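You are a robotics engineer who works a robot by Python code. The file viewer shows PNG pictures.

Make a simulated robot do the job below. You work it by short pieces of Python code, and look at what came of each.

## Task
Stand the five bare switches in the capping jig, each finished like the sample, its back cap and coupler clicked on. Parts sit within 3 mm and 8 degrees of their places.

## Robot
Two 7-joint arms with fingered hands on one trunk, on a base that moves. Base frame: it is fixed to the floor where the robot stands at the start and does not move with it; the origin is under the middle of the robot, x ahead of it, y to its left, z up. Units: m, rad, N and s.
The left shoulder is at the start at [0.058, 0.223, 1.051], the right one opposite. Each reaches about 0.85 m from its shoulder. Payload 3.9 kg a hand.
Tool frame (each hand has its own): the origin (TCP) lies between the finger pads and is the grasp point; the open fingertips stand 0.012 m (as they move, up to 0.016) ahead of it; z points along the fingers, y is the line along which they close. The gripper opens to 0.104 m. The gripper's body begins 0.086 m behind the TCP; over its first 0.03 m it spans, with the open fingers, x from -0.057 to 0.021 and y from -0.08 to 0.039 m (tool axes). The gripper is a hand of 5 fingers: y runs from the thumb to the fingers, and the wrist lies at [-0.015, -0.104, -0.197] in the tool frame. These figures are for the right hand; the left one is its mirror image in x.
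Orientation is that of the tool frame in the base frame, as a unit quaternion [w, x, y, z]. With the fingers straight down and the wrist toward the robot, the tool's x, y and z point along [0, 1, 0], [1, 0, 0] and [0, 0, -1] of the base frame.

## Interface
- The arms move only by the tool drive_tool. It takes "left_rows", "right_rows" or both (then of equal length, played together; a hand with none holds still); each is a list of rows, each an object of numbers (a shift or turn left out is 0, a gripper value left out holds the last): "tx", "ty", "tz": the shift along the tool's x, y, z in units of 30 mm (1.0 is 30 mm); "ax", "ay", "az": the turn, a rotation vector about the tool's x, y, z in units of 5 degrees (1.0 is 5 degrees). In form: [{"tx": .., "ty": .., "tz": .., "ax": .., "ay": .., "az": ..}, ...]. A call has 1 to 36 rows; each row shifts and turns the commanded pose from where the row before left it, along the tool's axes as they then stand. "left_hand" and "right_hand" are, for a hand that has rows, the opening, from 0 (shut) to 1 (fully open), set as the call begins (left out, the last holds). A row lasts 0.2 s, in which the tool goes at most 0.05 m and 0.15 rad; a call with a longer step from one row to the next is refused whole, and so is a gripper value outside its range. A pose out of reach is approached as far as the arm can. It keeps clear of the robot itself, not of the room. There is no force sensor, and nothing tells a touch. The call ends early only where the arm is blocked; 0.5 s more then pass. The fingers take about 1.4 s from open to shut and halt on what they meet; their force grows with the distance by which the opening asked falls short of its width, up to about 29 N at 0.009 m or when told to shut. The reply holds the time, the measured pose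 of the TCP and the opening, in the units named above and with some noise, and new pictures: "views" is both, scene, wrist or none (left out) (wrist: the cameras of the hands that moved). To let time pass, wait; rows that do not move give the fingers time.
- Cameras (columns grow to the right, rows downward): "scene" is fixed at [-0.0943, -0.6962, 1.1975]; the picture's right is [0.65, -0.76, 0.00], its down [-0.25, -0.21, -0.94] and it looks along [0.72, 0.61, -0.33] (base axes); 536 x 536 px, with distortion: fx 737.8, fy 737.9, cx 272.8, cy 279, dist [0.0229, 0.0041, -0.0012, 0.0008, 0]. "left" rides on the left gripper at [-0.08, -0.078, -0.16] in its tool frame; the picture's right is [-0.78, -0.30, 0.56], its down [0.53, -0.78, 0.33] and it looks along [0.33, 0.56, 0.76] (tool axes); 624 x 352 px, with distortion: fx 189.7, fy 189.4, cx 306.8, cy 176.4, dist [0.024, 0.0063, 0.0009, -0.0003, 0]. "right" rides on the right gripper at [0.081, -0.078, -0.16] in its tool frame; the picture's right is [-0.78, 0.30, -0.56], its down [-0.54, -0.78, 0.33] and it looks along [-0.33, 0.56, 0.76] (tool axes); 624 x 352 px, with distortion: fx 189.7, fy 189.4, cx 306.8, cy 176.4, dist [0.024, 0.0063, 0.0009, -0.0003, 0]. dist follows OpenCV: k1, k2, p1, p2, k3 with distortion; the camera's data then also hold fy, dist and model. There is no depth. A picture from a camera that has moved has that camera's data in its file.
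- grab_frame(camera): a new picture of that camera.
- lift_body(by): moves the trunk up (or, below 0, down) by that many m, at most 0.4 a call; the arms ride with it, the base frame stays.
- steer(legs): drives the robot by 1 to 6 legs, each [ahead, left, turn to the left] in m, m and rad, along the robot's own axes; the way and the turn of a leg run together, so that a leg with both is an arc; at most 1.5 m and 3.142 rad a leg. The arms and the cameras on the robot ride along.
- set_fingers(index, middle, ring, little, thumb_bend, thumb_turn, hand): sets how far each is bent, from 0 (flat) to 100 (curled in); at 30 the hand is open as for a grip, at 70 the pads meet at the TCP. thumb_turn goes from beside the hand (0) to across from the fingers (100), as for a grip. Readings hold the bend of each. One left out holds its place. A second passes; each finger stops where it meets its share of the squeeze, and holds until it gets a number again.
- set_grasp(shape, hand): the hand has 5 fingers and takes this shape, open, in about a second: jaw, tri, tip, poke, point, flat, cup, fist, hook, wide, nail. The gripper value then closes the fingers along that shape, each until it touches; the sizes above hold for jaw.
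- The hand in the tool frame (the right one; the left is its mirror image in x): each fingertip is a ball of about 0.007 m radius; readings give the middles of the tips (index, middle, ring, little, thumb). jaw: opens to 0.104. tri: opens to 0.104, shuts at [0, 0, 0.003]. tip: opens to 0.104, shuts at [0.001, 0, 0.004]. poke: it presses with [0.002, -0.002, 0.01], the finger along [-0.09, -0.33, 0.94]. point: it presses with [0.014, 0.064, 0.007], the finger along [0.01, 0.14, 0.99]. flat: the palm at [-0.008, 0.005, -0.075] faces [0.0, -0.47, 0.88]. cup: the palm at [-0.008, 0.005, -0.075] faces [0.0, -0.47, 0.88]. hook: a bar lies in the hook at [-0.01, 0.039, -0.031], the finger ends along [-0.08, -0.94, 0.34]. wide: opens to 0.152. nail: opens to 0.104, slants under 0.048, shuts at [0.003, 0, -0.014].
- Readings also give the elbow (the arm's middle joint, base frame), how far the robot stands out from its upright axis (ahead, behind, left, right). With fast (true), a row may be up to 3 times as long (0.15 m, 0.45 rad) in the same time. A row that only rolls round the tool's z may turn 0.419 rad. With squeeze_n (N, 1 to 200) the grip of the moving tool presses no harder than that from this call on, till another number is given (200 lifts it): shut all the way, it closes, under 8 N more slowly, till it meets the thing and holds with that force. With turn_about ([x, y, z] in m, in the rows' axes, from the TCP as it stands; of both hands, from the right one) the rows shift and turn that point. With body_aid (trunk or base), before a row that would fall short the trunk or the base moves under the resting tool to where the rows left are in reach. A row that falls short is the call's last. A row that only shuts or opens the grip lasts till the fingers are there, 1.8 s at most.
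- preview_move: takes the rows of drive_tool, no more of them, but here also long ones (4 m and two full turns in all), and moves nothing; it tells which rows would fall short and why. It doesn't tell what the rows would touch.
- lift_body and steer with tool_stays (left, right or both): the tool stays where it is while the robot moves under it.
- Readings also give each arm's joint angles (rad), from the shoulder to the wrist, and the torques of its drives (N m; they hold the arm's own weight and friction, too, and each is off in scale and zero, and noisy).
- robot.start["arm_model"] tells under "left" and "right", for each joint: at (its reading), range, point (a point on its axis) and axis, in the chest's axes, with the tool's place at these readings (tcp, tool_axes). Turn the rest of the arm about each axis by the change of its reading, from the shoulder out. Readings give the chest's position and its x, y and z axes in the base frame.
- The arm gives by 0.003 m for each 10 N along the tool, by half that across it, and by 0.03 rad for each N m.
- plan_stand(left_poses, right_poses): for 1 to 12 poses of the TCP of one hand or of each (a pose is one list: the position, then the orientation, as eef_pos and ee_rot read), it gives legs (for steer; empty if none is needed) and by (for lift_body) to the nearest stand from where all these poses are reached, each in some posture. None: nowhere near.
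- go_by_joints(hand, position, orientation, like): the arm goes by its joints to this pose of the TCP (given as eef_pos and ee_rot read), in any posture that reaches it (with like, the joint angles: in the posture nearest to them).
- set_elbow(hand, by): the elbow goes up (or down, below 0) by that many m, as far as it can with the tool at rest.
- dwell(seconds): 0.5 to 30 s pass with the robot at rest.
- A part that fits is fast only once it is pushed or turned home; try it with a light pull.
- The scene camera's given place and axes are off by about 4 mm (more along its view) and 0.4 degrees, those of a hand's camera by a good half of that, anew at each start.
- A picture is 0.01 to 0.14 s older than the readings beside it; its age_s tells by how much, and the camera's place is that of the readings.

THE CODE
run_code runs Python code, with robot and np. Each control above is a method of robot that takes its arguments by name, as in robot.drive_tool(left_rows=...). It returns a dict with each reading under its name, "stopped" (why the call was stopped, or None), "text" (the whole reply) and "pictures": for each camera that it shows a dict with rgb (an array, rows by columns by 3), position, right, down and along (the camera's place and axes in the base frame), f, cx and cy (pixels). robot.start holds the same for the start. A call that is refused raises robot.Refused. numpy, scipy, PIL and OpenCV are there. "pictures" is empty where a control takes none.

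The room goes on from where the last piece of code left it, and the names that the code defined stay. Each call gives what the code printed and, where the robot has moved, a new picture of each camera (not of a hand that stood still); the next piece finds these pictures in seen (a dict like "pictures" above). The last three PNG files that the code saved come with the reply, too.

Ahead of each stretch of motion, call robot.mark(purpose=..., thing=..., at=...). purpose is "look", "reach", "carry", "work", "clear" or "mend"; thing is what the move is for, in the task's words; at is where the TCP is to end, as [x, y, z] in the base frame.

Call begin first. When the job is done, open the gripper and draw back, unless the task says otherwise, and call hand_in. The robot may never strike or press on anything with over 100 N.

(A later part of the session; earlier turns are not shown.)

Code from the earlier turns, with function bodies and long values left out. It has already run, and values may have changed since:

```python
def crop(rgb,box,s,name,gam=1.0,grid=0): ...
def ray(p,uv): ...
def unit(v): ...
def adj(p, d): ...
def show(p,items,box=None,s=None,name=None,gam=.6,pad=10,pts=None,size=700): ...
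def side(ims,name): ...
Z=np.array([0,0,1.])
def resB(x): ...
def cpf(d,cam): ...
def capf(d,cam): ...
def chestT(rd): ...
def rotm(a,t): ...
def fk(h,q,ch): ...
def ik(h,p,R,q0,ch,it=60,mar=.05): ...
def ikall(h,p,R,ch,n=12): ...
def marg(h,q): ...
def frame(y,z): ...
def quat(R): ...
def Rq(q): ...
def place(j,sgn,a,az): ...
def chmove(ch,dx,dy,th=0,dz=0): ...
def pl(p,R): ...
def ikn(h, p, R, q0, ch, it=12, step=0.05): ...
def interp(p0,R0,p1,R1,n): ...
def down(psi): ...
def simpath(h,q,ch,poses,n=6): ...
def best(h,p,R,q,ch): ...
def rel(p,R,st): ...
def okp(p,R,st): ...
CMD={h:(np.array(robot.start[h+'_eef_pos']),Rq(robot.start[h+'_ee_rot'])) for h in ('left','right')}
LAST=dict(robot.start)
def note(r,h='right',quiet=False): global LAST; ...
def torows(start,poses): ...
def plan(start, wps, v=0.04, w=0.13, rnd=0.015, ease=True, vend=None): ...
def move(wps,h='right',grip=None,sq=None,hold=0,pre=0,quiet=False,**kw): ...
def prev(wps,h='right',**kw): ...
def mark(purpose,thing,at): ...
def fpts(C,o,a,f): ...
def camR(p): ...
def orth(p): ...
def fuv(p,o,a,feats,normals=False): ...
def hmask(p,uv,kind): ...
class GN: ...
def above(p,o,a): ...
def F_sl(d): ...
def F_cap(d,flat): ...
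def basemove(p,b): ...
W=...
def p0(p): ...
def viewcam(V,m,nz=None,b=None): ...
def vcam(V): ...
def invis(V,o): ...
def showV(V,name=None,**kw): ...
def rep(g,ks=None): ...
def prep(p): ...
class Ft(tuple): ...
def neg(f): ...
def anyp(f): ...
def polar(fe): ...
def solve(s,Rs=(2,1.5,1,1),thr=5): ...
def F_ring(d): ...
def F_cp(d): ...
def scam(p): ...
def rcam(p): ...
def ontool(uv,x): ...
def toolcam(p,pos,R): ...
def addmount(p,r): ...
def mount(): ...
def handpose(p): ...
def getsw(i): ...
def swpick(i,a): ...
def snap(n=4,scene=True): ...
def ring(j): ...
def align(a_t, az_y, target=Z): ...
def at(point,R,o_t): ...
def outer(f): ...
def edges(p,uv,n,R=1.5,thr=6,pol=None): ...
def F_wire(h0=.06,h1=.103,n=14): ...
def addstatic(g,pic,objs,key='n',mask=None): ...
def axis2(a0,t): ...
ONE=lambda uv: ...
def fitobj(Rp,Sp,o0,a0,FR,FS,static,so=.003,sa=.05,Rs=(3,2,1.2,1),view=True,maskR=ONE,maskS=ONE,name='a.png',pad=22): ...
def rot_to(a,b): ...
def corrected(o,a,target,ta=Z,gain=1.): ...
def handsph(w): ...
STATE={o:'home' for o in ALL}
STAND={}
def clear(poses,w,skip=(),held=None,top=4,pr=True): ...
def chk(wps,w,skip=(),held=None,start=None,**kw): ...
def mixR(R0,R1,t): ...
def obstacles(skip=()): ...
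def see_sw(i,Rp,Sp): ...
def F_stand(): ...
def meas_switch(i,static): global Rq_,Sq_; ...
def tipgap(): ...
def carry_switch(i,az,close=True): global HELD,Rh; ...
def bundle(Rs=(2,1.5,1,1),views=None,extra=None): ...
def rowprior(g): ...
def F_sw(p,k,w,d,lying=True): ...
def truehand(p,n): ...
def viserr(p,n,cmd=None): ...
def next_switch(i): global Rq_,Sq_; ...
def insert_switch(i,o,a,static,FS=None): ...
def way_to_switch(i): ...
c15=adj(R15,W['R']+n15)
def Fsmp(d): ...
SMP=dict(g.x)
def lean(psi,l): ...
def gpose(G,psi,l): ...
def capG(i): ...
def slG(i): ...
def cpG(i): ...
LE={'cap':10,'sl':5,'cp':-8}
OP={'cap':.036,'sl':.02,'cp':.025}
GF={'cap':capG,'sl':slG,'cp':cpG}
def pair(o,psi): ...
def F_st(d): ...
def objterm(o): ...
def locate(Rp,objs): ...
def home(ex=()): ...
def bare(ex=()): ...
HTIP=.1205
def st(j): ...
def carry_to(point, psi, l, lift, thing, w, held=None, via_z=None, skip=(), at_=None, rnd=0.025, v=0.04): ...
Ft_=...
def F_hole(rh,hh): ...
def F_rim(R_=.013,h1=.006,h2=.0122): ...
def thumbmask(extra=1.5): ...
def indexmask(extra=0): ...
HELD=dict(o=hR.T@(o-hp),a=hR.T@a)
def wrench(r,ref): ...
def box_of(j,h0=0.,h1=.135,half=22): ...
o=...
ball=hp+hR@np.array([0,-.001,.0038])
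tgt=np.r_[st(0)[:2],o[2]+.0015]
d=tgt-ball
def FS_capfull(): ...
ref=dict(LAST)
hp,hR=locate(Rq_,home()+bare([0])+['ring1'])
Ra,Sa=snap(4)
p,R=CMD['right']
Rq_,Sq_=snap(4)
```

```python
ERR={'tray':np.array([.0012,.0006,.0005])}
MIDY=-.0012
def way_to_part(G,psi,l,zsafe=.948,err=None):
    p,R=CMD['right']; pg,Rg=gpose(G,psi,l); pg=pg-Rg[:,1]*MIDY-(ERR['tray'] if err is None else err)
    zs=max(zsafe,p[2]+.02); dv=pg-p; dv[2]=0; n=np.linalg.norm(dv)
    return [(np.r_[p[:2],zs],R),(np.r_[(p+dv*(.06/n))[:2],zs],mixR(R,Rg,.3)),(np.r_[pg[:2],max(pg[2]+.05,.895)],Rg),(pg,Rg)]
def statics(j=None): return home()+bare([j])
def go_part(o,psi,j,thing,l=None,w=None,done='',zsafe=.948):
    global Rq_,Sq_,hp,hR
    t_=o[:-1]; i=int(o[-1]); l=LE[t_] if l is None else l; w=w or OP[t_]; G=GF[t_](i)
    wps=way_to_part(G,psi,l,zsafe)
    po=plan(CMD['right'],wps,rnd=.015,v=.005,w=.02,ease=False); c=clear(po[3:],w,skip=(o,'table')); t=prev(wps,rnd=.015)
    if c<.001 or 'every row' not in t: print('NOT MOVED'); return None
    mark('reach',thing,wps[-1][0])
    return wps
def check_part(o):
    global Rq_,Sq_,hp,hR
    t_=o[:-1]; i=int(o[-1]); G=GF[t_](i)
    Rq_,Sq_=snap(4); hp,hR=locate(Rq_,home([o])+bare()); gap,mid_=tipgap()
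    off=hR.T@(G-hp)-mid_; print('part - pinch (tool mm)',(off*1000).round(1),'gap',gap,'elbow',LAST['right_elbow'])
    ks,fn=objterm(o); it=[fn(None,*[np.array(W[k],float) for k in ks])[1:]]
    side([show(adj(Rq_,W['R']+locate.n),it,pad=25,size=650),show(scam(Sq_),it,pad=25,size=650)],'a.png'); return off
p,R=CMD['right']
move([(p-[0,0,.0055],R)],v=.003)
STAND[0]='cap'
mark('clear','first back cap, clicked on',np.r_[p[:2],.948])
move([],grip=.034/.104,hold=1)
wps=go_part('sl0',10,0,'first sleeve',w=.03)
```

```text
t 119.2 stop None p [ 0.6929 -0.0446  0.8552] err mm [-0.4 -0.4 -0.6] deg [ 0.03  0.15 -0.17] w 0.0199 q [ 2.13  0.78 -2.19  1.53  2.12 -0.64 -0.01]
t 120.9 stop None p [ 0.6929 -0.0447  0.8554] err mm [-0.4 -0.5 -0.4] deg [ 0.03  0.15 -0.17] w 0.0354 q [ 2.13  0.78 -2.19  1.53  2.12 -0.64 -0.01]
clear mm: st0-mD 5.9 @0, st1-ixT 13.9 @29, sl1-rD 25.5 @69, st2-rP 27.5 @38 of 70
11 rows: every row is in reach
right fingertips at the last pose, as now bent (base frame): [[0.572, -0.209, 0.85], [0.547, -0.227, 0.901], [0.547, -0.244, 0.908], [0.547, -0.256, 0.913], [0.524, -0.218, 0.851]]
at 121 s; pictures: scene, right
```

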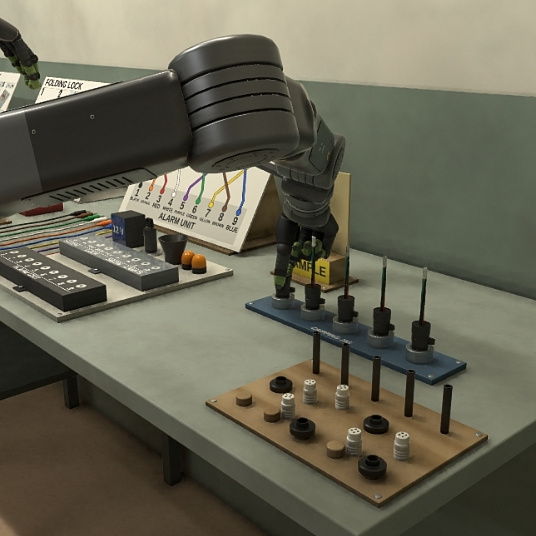

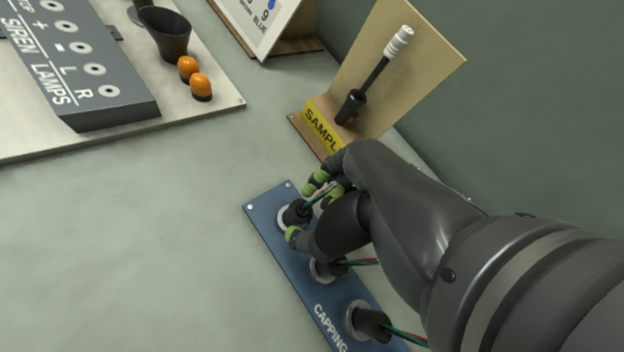

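```python
p,R=CMD['right']
move([(p+[0,0,.018],R)],v=.02,quiet=True)
move(wps,rnd=.015,grip=.021/.104)
off=check_part('sl0')
```

```text
t 124.2 stop None p [ 0.5501 -0.215   0.854 ] err mm [ 1.2 -1.4 -0.4] deg [ 0.47 -0.15 -0.02] w 0.0198 q [ 2.34  1.51 -2.21  1.97  1.56 -0.87  0.2 ]
cam-based err mm [ 0.4 -0.2 -0.9] deg [ 0.34 -0.13 -0.12]
loc 217 pts; n [ 0.3 -0.5 -0.3  1.1 -0.2 -1.1] sd [0.24 0.25 0.15] hand err [ 0.9  0.  -0.3] [ 0.33 -0.16 -0.04]
part - pinch (tool mm) [-0.4 -0.3 -0.7] gap 0.0349 elbow [0.1592, -0.3439, 1.062]
at 124 s; pictures: scene, right, a.png
```

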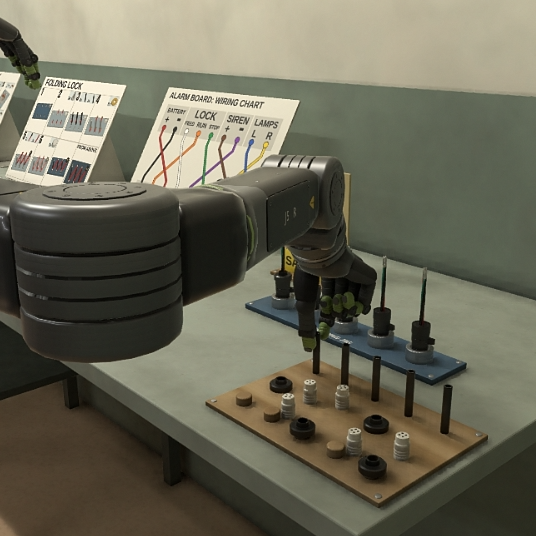

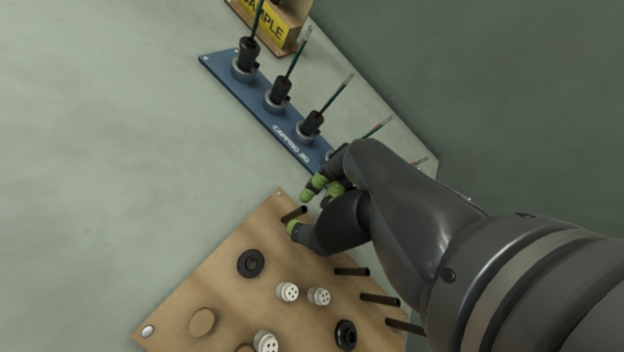

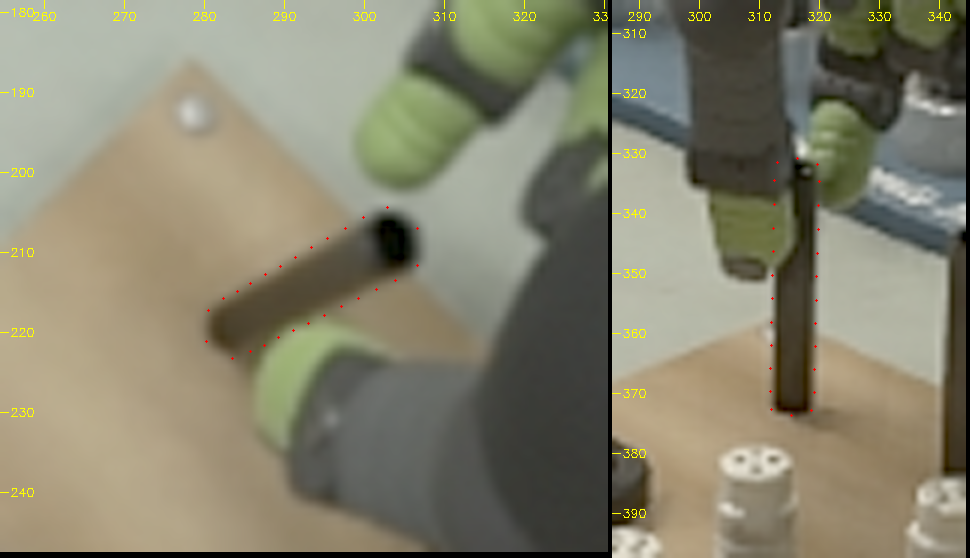

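```python
LS=.0516
def take(o,sq,lo,hi):
    global HELD
    t_=o[:-1]; i=int(o[-1]); top={'sl':W['zs'][0],'cp':W['zc'][0],'cap':W['zcap'][i%2]}[t_]
    move([],grip=0,sq=sq,hold=1); gap,mid_=tipgap(); print('tips',gap,mid_,LAST['right_fingertips'][0],LAST['right_fingertips'][4])
    o_t=hR.T@(np.r_[W[o],top]-hp); o_t[1]=mid_[1]; HELD=dict(o=o_t,a=hR.T@Z)
    t=np.array(LAST['right_fingertips'])
    if not lo<gap<hi or abs(t[0,0]-t[4,0])>.004: print('BAD GRIP'); return False
    STATE[o]='gone'; return True
if take('sl0',4,.016,.026):
    Rg_,Sg_=snap(2)
    held=[(HELD['o']-HELD['a']*h,.0043) for h in (.015,.03,.047)]
    carry_to(st(0)+[0,0,HTIP+LS+.004],10,5,.075,'first sleeve onto the first switch',.008,held=held,skip=('table',))
    Rq_,Sq_=snap(5); hp,hR=locate(Rq_,home()+bare()+['ring0','ring1']); print(LAST['right_fingertips'],LAST['right_elbow'])
    o=hp+hR@HELD['o']; a=hR@HELD['a']; Fs=F_sl(W['sld'])
    side([show(adj(Rq_,W['R']+locate.n),[(o,a,Fs),(st(0),Z,Ft_)],pad=12,size=800),show(scam(Sq_),[(o,a,Fs),(st(0),Z,Ft_)],pad=20,size=1200)],'a.png')
```

```text
t 125.6 stop None p [ 0.5507 -0.2131  0.8555] err mm [1.8 0.5 1.1] deg [ 0.3  -0.16 -0.1 ] w 0.0 q [ 2.34  1.51 -2.21  1.97  1.56 -0.87  0.2 ]
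tips 0.0184 [ 0.0013 -0.0001  0.0043] [0.0021, 0.0091, 0.0051] [0.0005, -0.0093, 0.0034]
cam-based err mm [ 0.2 -0.4 -0.3] deg [ 0.33 -0.17 -0.15]
clear mm: st0-held 5.0 @62, sl1-thT 32.8 @0, st1-held 35.9 @46, cap1-held 42.4 @0 of 63
10 rows: every row is in reach
right fingertips at the last pose, as now bent (base frame): [[0.7, -0.039, 0.977], [0.691, -0.057, 1.032], [0.69, -0.074, 1.039], [0.691, -0.086, 1.044], [0.682, -0.045, 0.977]]
t 128.0 stop None p [ 0.6932 -0.0428  0.981 ] err mm [ 1.   0.4 -0.3] deg [-0.03 -0.01 -0.02] w 0.0 q [ 2.28  0.81 -1.95  1.65  1.67 -0.97  0.6 ]
cam-based err mm [ 0.3  0.9 -0.1] deg [-0.12  0.03 -0.09]
loc 118 pts; n [-0.1 -0.2  0.6  0.8 -0.4 -0.6] sd [0.41 0.37 0.43] hand err [ 0.8  1.1 -0.5] [-0.1   0.01 -0.03]
[[0.0017, 0.0078, 0.0046], [-0.0082, -0.0029, -0.0555], [-0.0253, -0.0054, -0.0621], [-0.037, -0.0072, -0.0677], [0.0024, -0.0098, 0.0027]] [0.343, -0.2616, 1.1691]
at 128 s; pictures: scene, right, a.png
```

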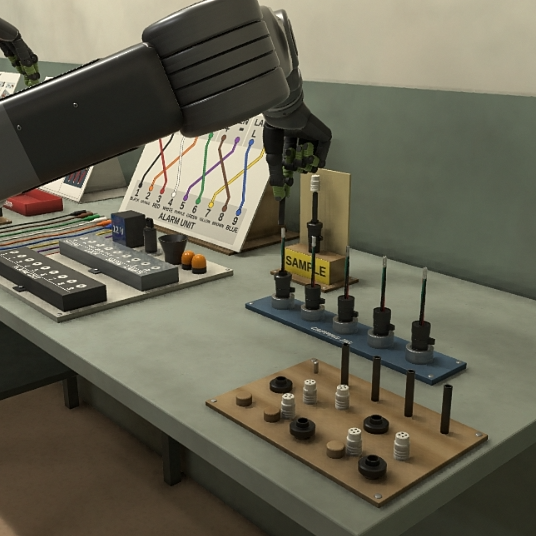

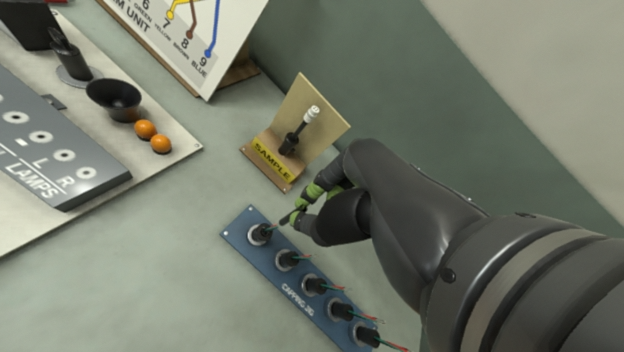

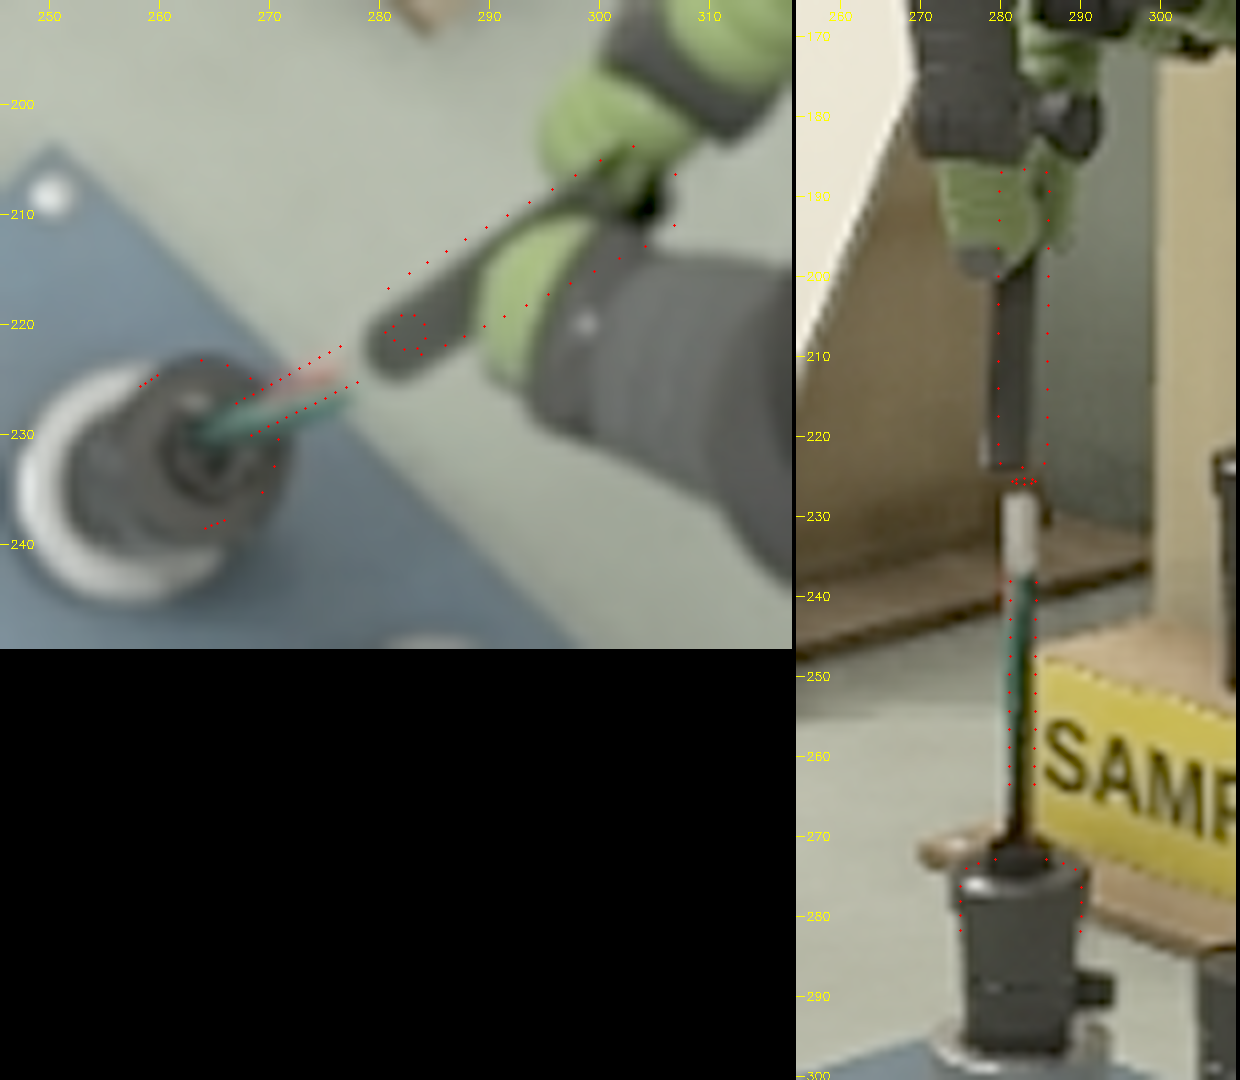

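```python
HCAP=.0413 # skirt bottom above the key end
def F_capped(cam,wire=True,sleeve=False):
    h=HCAP
    if cam=='R':
        F=[('c',h+.006,.0129,(1.5,4.8),14),('l',h+.0005,.0129,h+.0055,.0129,2)]
    else:
        F=[('l',h+.001,.0129,h+.005,.0129,3),('l',.034,.011,.039,.011,3),('l',.018,.0096,.021,.0098,2),('c',h+.0062,.0129,(1.75,2.2),2),('c',h+.0062,.0129,(-2.2,-1.75),2)]
    if sleeve: F+=[('l',.058,.0042,.096,.0042,10)]
    elif wire: F+=F_wire(.066 if cam=='R' else .058,.103,12)
    return F
def fitpair(j,o0,a0,FR,FS,sleeve=False,so=.003,sa=.05,Rs=(2.5,1.5,1,1),maskR=None,maskS=ONE,term=True,name='a.png',FRs=None,FSs=None):
    g=GN(); g.var('n',np.zeros(6),[.0007]*3+[.0015]*3); g.var('o',o0,so); g.var('t',[0,0],sa); g.var('s',st(j),[.001,.001,.0003]); g.var('u',[0,0],.004)
    for b in ('br','bs','br2','bs2'): g.var(b,[0],.25)
    a0=unit(a0); addstatic(g,Rq_,home()+bare([j])+['ring%d'%k for k in range(5) if k>=j-1]); mr=maskR or thumbmask()
    cam=lambda n:adj(Rq_,W['R']+n); FRs=FRs or F_capped('R',sleeve=sleeve); FSs=FSs or F_capped('S',sleeve=sleeve)+([anyp(('l',.109,.0021,.117,.0021,4))] if term else [])
    g.edge(['n','o','t'],lambda n,o,t:(cam(n),o,axis2(a0,t),FR),'R','br',mask=mr); g.T[-1]['name']='objR'
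    g.edge(['o','t'],lambda o,t:(scam(Sq_),o,axis2(a0,t),FS),'S','bs',mask=maskS); g.T[-1]['name']='objS'
    g.edge(['n','s','u'],lambda n,s,u:(cam(n),s,axis2(Z,u),FRs),'R','br2',mask=mr); g.T[-1]['name']='swR'
    g.edge(['s','u'],lambda s,u:(scam(Sq_),s,axis2(Z,u),FSs),'S','bs2',mask=ONE); g.T[-1]['name']='swS'
    g.solve(Rs); o=g.x['o']; a=axis2(a0,g.x['t']); s=g.x['s']; u=axis2(Z,g.x['u'])
    print(' '.join('%s:%d/%.2f'%(t['name'],t['n'],t['rms']) for t in g.T[-4:]),'n',(g.x['n']*1000).round(1),'hand err',*viserr(Rq_,g.x['n']))
    print('part',o,'sd',(g.sd['o']*1000).round(2),'axis',a,np.degrees(g.sd['t']).round(2),'| switch',((s-st(j))*1000).round(2),'axis',u)
    side([show(cam(g.x['n']),[(o,a,FR),(s,u,FRs)],pad=8,size=750),show(scam(Sq_),[(o,a,FS),(s,u,FSs)],pad=14,size=1100)],name)
    fitpair.g=g; return o,a,s,u
RS=.0042
FRsl=[('l',-LS+.002,RS,-.012,RS,14),('c',-LS,RS,(-1.4,1.4),7)]
FSsl=[('l',-LS+.002,RS,-.018,RS,14),('c',-LS,RS,'near',4)]
o,a,s,u=fitpair(0,o+[-.0005,.0005,0],a+[.02,-.02,0],FRsl,FSsl)
print('sleeve end - lead tip (mm)',((o-a*LS)-(s+u*HTIP))*1000)
```

```text
objR:18/0.08 objS:30/0.16 swR:19/0.45 swS:50/0.39 n [-0.1 -0.2  0.5  0.9 -0.7 -0.5] hand err [ 0.7  1.2 -0.5] [-0.09  0.02 -0.03]
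part [ 0.6914 -0.0408  0.9831] sd [0.92 0.71 0.94] axis [0.051  0.0111 0.9986] [1.27 0.94] | switch [-0.96 -0.49  0.03] axis [-0.0009 -0.0008  1.    ]
sleeve end - lead tip (mm) [-2.1294  1.6047  2.6206]
at 128 s; pictures: a.png
```

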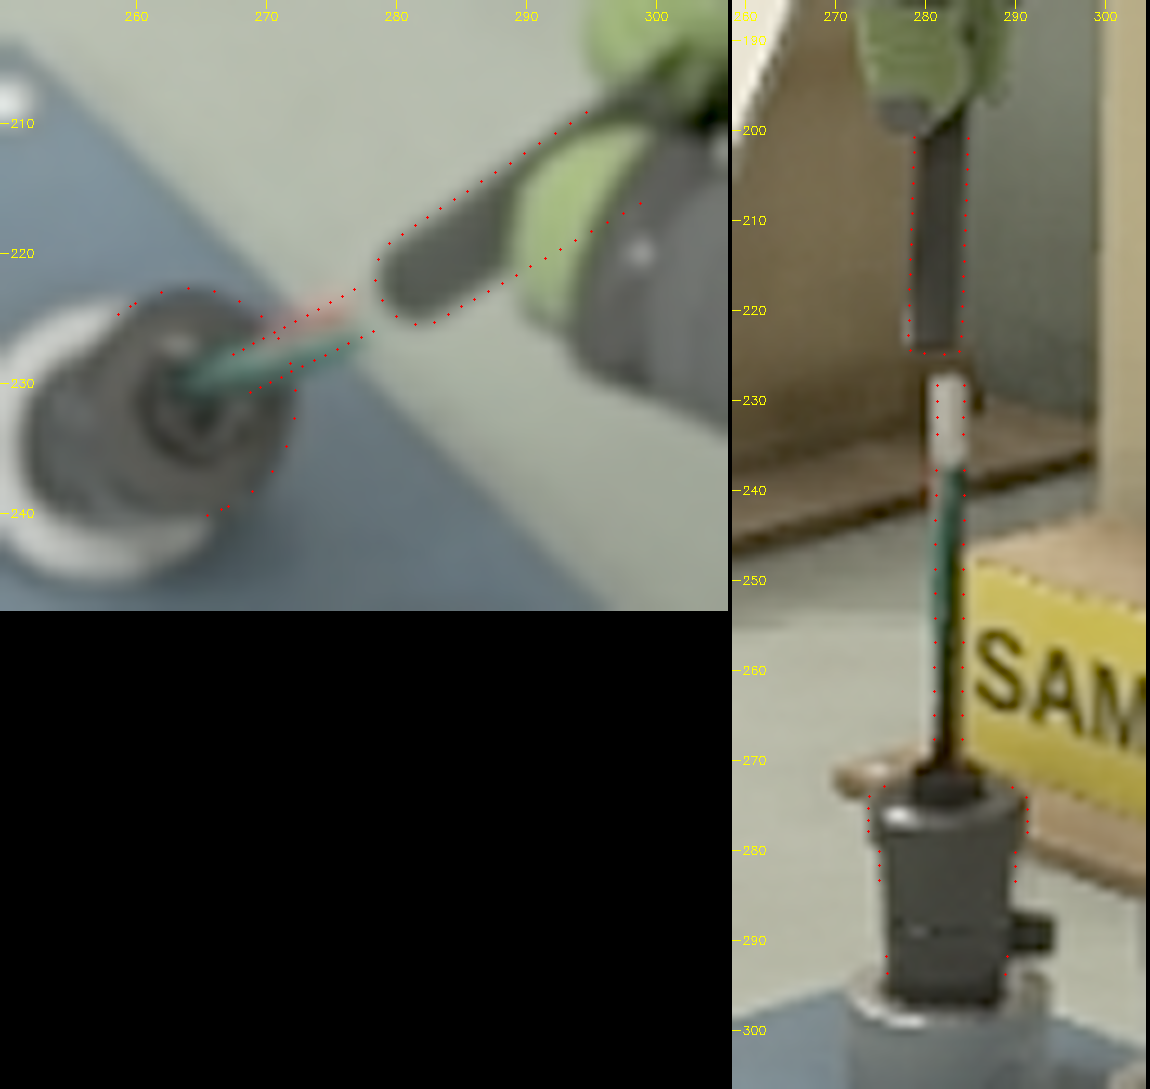

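```python
W['st0']=s[:2].copy()
def updheld(o,a,g):
    global HELD,hp,hR
    hp,hR=truehand(Rq_,g.x['n']); HELD=dict(o=hR.T@(o-hp),a=hR.T@a); print('in hand',HELD)
updheld(o,a,fitpair.g)
tip=s+u*HTIP
pc,Rc_=corrected(o-a*LS,a,tip+[0,0,.002])
move([(pc,Rc_)],v=.004,w=.03)
Rq_,Sq_=snap(5)
o,a,s,u=fitpair(0,tip+[0,0,LS+.002],Z,FRsl,FSsl,so=.002,sa=.03)
print('sleeve end - lead tip (mm)',((o-a*LS)-(s+u*HTIP))*1000)
```

```text
in hand {'o': array([ 0.0016, -0.0013, -0.0022]), 'a': array([ 0.0928,  0.0553, -0.9941])}
t 129.0 stop None p [ 0.6925 -0.0448  0.9812] err mm [0.7 0.6 0.4] deg [-0.02  0.29 -0.14] w 0.0 q [ 2.29  0.84 -1.97  1.7   1.63 -0.91  0.63]
cam-based err mm [-0.5  0.6  0.7] deg [-0.17  0.28 -0.15]
objR:18/0.05 objS:28/0.22 swR:29/0.23 swS:49/0.36 n [-0.5 -0.1  0.7  0.8 -1.5 -0.6] hand err [-0.2  1.2 -0.1] [-0.11  0.3  -0.06]
part [ 0.6903 -0.0431  0.9831] sd [0.76 0.62 1.04] axis [ 0.0165 -0.0019  0.9999] [1.11 0.86] | switch [-0.45 -0.35  0.01] axis [-0.0004 -0.0003  1.    ]
sleeve end - lead tip (mm) [-1.0865  0.3143  2.5364]
at 129 s; pictures: scene, a.png
```

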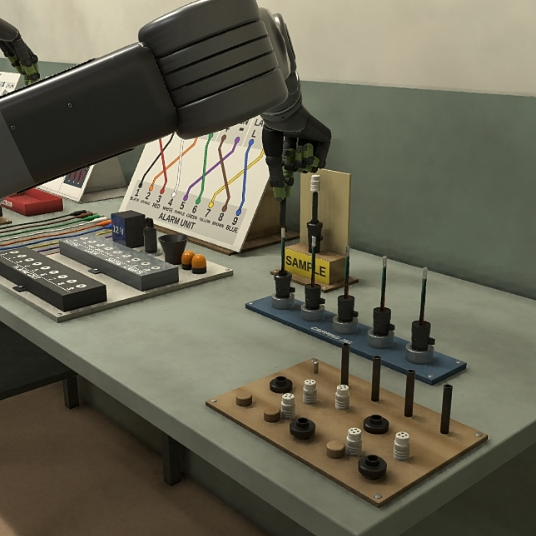

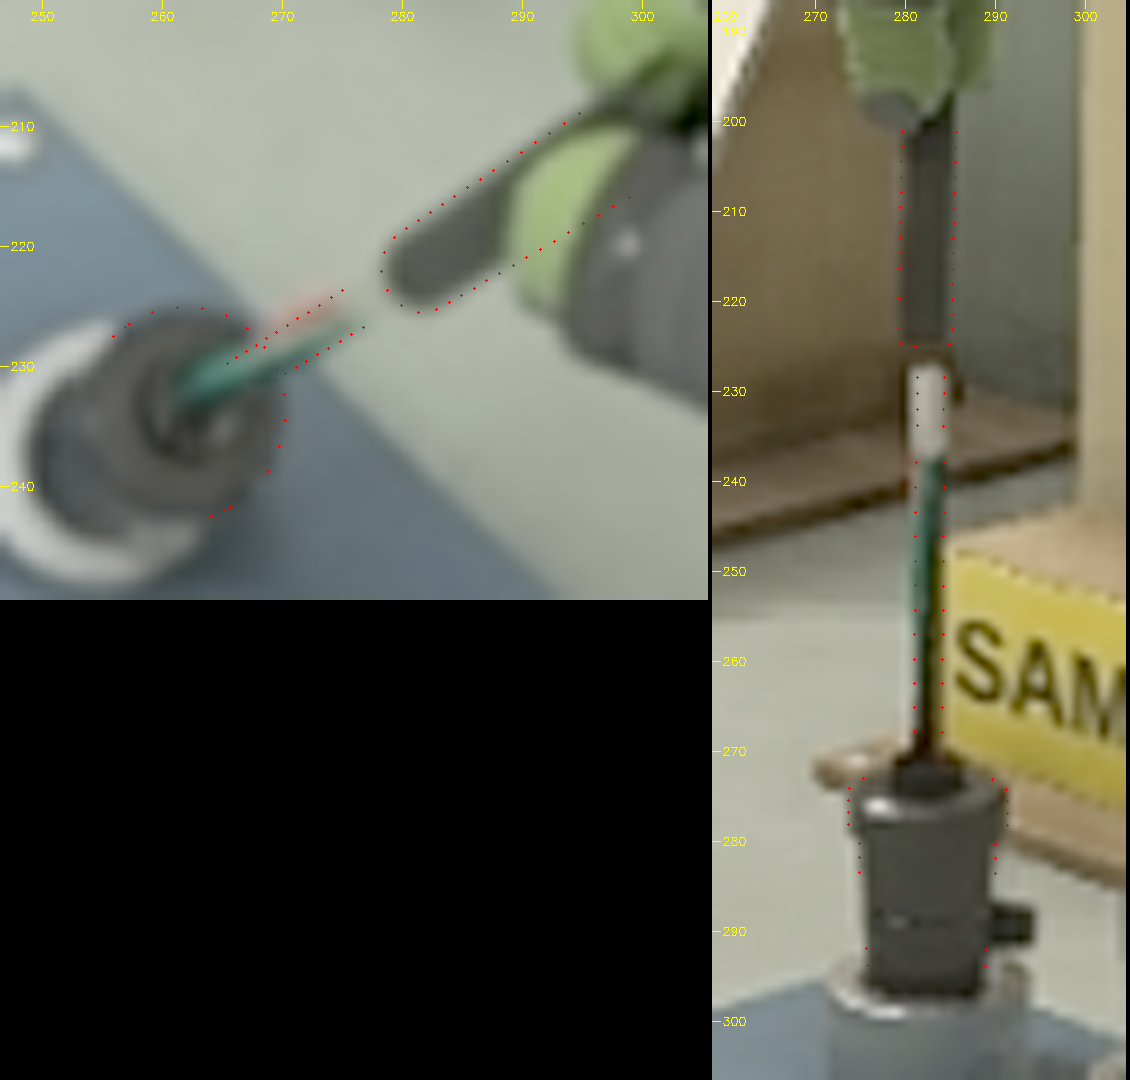

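```python
updheld(o,a,fitpair.g)
p,R=CMD['right']; p1=p+[.0008,-.0003,0]
mark('carry','first sleeve down the leads',p1-[0,0,.074])
move([(p1-[0,0,.001],R),(p1-[0,0,.014],R)],v=.004,rnd=.001)
Rq_,Sq_=snap(4); hp,hR=locate(Rq_,home()+bare()+['ring0','ring1'])
o,a,s,u=fitpair(0,hp+hR@HELD['o'],hR@HELD['a'],FRsl,FSsl,so=.002,sa=.03,term=False)
print('sleeve end - lead tip (mm)',((o-a*LS)-(s+u*HTIP))*1000,LAST['right_fingertips'][0],LAST['right_fingertips'][4])
```

```text
in hand {'o': array([ 0.0016, -0.001 , -0.0023]), 'a': array([ 0.0885,  0.0662, -0.9939])}
t 130.4 stop None p [ 0.6921 -0.046   0.9672] err mm [-0.5 -0.3  0.4] deg [ 0.17 -0.02 -0.15] w 0.0 q [ 2.26  0.85 -1.98  1.72  1.59 -0.88  0.64]
cam-based err mm [0.3 0.1 0.4] deg [ 0.13 -0.04 -0.1 ]
loc 100 pts; n [-0.5  0.1 -0.2 -0.3 -0.8 -0.4] sd [0.39 0.38 0.45] hand err [-0.1  0.5  0.2] [ 0.14  0.01 -0.07]
objR:18/0.07 objS:25/0.23 swR:29/0.27 swS:41/0.29 n [-0.5  0.1  0.  -0.5 -1.1 -0.2] hand err [-0.1  0.5 -0.1] [ 0.15  0.03 -0.07]
part [ 0.6912 -0.0439  0.9701] sd [0.76 0.61 0.46] axis [ 0.0187 -0.008   0.9998] [1.05 0.83] | switch [-0.45 -0.33  0.  ] axis [ 0.     -0.0016  1.    ]
sleeve end - lead tip (mm) [ -0.3161  -0.0426 -10.3997] [0.0017, 0.0078, 0.0046] [0.0024, -0.0098, 0.0027]
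at 130 s; pictures: scene, right, a.png
```

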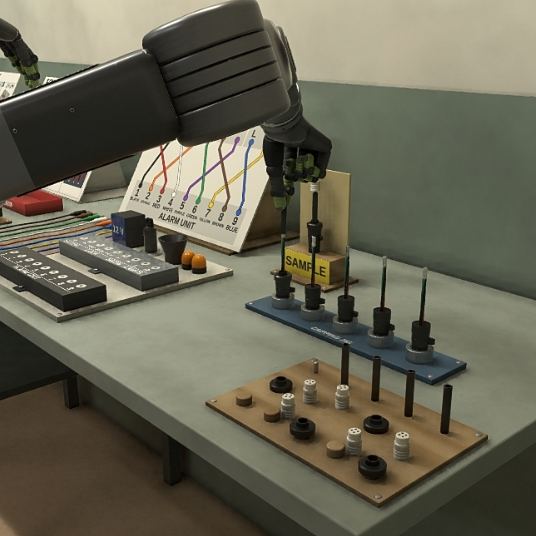

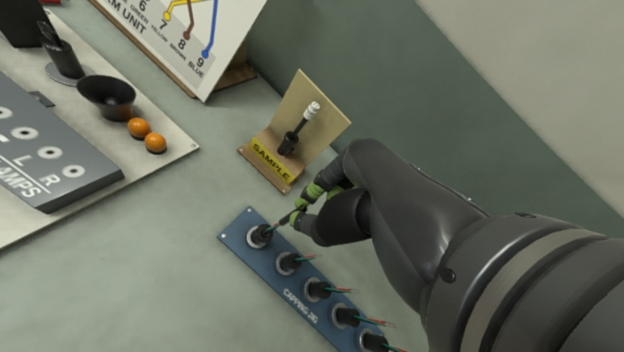

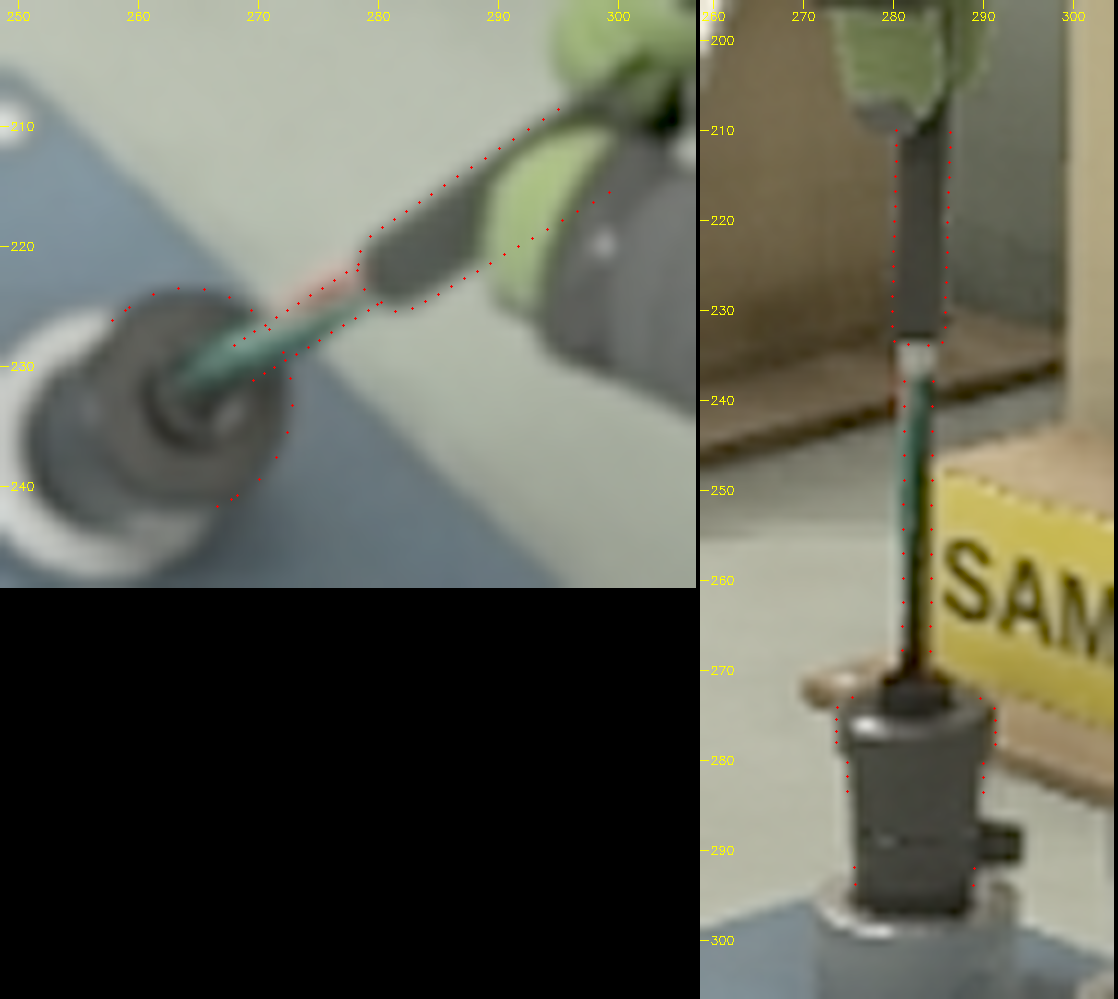

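```python
p,R=CMD['right']
move([(p-[0,0,.050],R)],v=.014,quiet=True)
move([(p-[0,0,.062],R)],v=.005)
Rq_,Sq_=snap(4); hp,hR=locate(Rq_,home()+bare()+['ring0','ring1'])
o=hp+hR@HELD['o']; print('sleeve top by hand',(o-st(0))*1000,LAST['right_fingertips'][0],LAST['right_fingertips'][4])
side([crop(Rq_['rgb'],(260,185,335,250),10,None,.55,10),crop(Sq_['rgb'],box_of(0,0,.135,16),12,None,.5,10)],'a.png')
# sleeve's top on the sample
for uv in [(96.5,229.5)]:
    d_=ray(c15,uv); o_=SMP['o']; v=c15['position']-o_; v[2]=0; pn=o_+unit(v)*RS; t_=((pn-c15['position'])[:2]@d_[:2])/(d_[:2]@d_[:2]); print('sample sleeve top',(c15['position']+t_*d_-o_)[2])
```

```text
t 133.2 stop None p [ 0.6913 -0.045   0.9064] err mm [-1.3  0.7  1.6] deg [ 0.17 -0.02 -0.15] w 0.0 q [ 2.18  0.86 -2.04  1.76  1.46 -0.77  0.74]
cam-based err mm [-0.5  0.6  1.7] deg [ 0.25  0.   -0.09]
loc 87 pts; n [-0.6 -0.8  0.7  0.6 -1.  -0.8] sd [0.35 0.32 0.39] hand err [0.2 1.7 1.2] [ 0.28  0.02 -0.02]
sleeve top by hand [ 0.4711  0.0301 99.9458] [0.0017, 0.0078, 0.0046] [0.0014, -0.0083, 0.0028]
sample sleeve top 0.09866764179193899
at 133 s; pictures: scene, right, a.png
```

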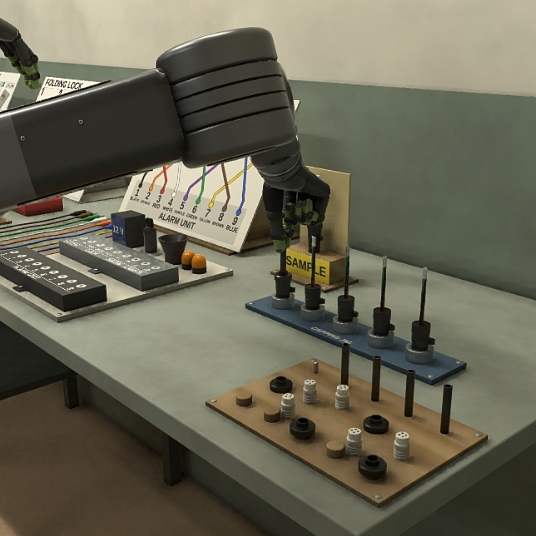

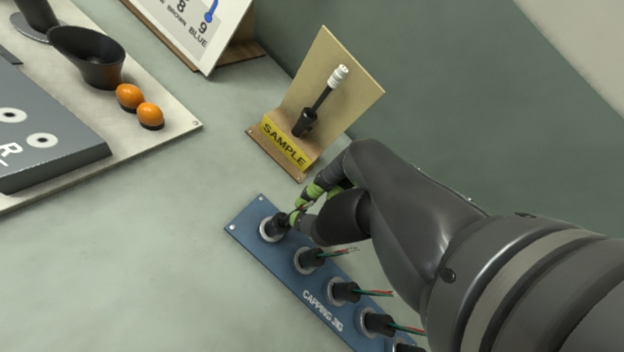

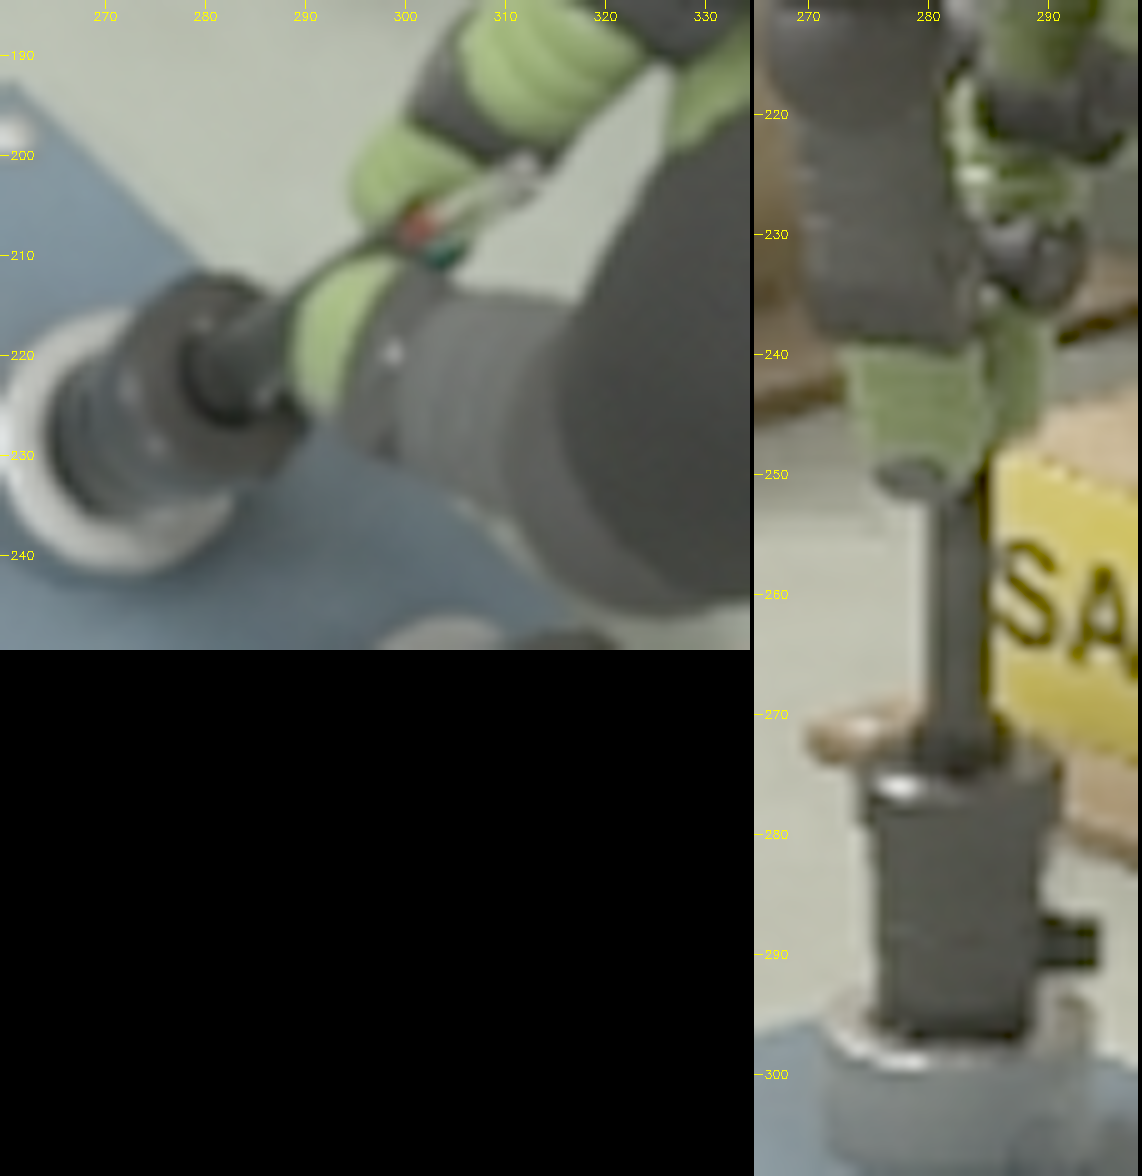

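```python
def cpG(i): return np.r_[W['cp%d'%i],W['zc'][0]-.005]
GF['cp']=cpG
def release(w,thing,rise=.012,wait=3):
    p,R=CMD['right']; mark('clear',thing,p+[0,0,rise])
    move([(p+[0,0,rise],R)],grip=w/.104,pre=wait,v=.012,quiet=True)
STAND[0]='sl'
release(.025,'first sleeve, in place')
wps=go_part('cp4',40,0,'first coupler')
if wps:
    move(wps,rnd=.015); off=check_part('cp4')
    show(scam(Sq_),[(st(0),Z,[('c',.0985,RS,'near',5)]+F_capped('S',sleeve=True))],name='b.png',size=1000,pad=20)
```

```text
clear mm: st0-thT 6.8 @0, st1-ixT 11.6 @16, cap4-thT 13.4 @98, sl4-rP 20.3 @98 of 99
15 rows: every row is in reach
right fingertips at the last pose, as now bent (base frame): [[0.471, -0.373, 0.824], [0.453, -0.389, 0.877], [0.461, -0.403, 0.886], [0.466, -0.411, 0.895], [0.44, -0.399, 0.825]]
t 139.8 stop None p [ 0.4563 -0.3869  0.8288] err mm [ 0.4 -1.2  1. ] deg [0.06 0.   0.06] w 0.0258 q [ 2.25  1.78 -2.04  1.57  1.98 -1.16 -1.15]
cam-based err mm [-2.   0.4  0.8] deg [ 0.01 -0.05  0.09]
loc 298 pts; n [ 0.4 -0.9  1.5 -0.4  0.5 -0.9] sd [0.21 0.2  0.23] hand err [-0.4  1.   0.3] [-0.05 -0.07  0.1 ]
part - pinch (tool mm) [-1.5  0.   0.2] gap 0.039400000000000004 elbow [0.0853, -0.3319, 1.016]
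at 140 s; pictures: scene, right, a.png, b.png
```

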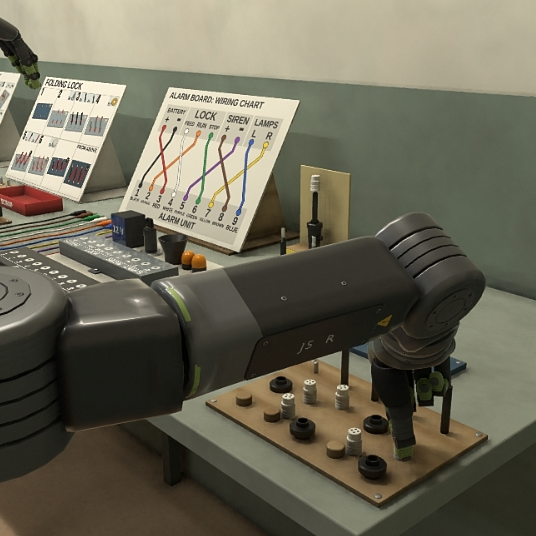

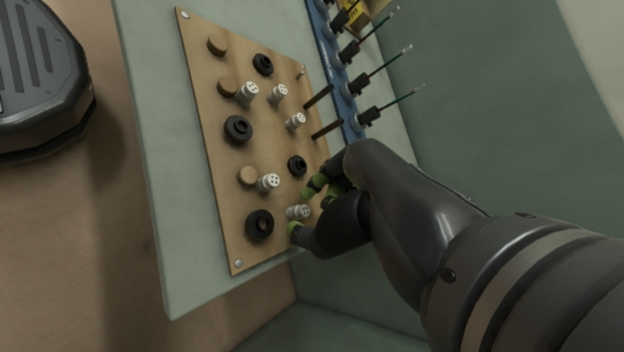

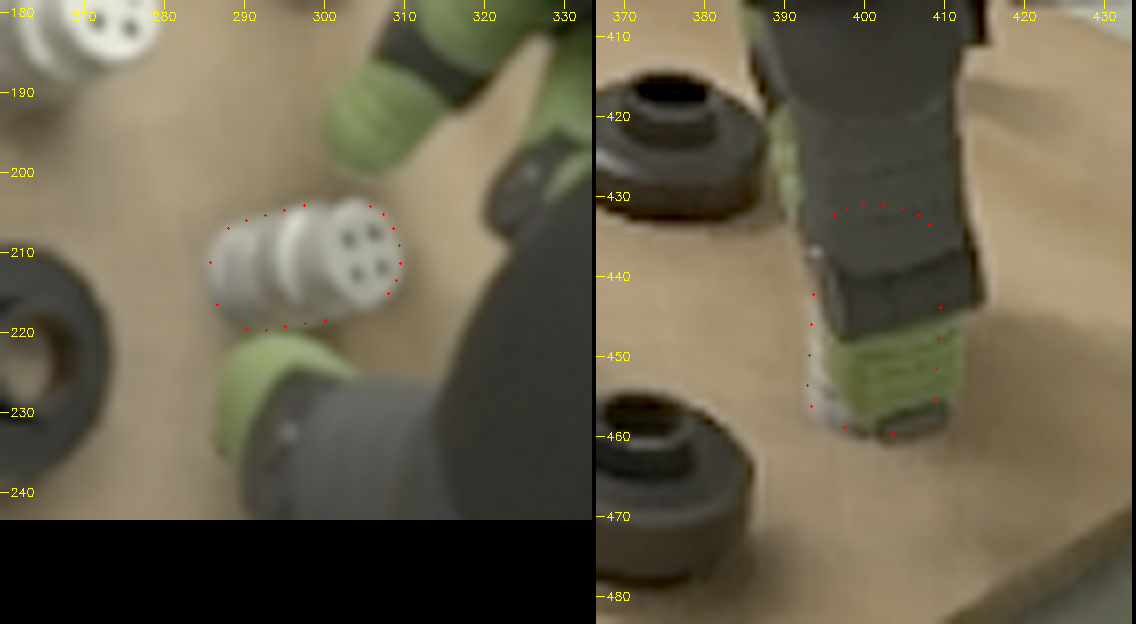

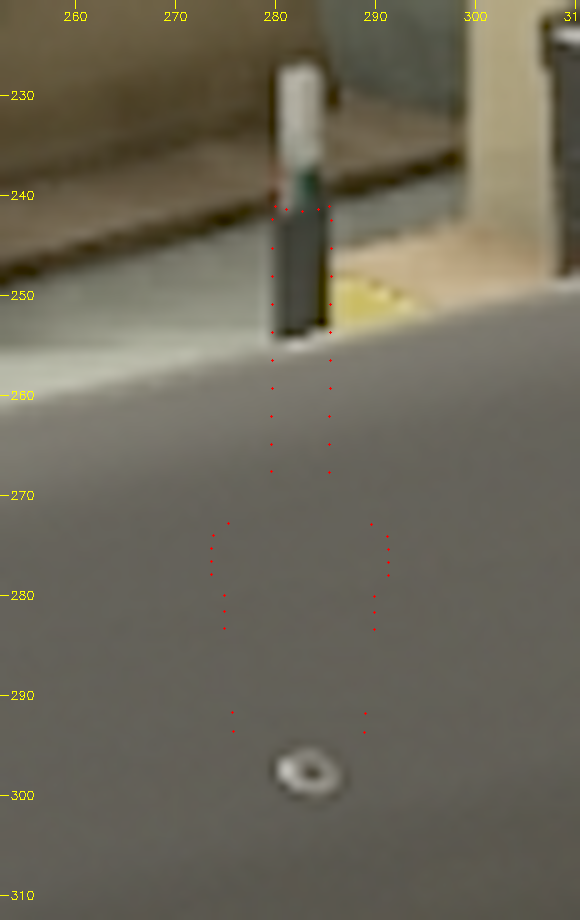

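```python
def centre(off,thr=.0011):
    global hp
    d=hR@np.array([off[0],off[1] if abs(off[1])>.0015 else 0,0]); d[2]=0
    if np.linalg.norm(d)>thr:
        p,R=CMD['right']; move([(p+d,R)],quiet=True); hp=hp+d
LC=.024
centre(off)
if take('cp4',7,.019,.029):
    held=[(HELD['o']-HELD['a']*.017,.0075)]
    carry_to(st(0)+[0,0,HTIP+LC+.005],10,-8,.075,'first coupler onto the first switch',.012,held=held,skip=('table',))
    Rq_,Sq_=snap(5); hp,hR=locate(Rq_,home()+bare()+['ring0','ring1']); print(LAST['right_fingertips'],LAST['right_elbow'])
    o=hp+hR@HELD['o']; a=hR@HELD['a']; Fc=F_cp(W['cpd'])
    side([show(adj(Rq_,W['R']+locate.n),[(o,a,Fc),(st(0),Z,F_capped('R',sleeve=True))],pad=12,size=800),show(scam(Sq_),[(o,a,Fc),(st(0),Z,F_capped('S',sleeve=True))],pad=20,size=1200)],'a.png')
```

```text
t 141.7 stop None p [ 0.4564 -0.3873  0.8291] err mm [-0.5 -0.5  1.3] deg [-0.05  0.05  0.05] w 0.0085 q [ 2.25  1.77 -2.04  1.56  1.98 -1.17 -1.15]
tips 0.0238 [ 0.0011 -0.0008  0.0036] [0.0015, 0.0111, 0.0036] [0.0008, -0.0127, 0.0036]
clear mm: st0-held 5.2 @100, cap4-held 24.3 @0, sl4-rP 25.7 @0, cp3-held 31.7 @0 of 101
15 rows: every row is in reach
right fingertips at the last pose, as now bent (base frame): [[0.702, -0.04, 0.953], [0.688, -0.043, 1.012], [0.687, -0.059, 1.021], [0.689, -0.069, 1.029], [0.678, -0.045, 0.954]]
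t 145.8 stop None p [ 0.6901 -0.0423  0.9568] err mm [-1.7  0.2  0.5] deg [ 0.02 -0.    0.01] w 0.0084 q [ 2.23  0.75 -1.92  1.74  1.4  -1.08  0.73]
cam-based err mm [-1.5  2.3 -0.1] deg [-0.01 -0.08  0.04]
loc 146 pts; n [ 1.   0.1  0.1 -0.4  1.  -1. ] sd [0.39 0.33 0.44] hand err [-1.1  1.3  0.6] [-0.1  -0.08  0.05]
[[0.0008, 0.0103, 0.0044], [-0.0076, -0.0016, -0.0578], [-0.0246, -0.0031, -0.0654], [-0.0371, -0.005, -0.0708], [0.0007, -0.0126, 0.0026]] [0.3591, -0.2526, 1.1659]
at 146 s; pictures: scene, right, a.png
```

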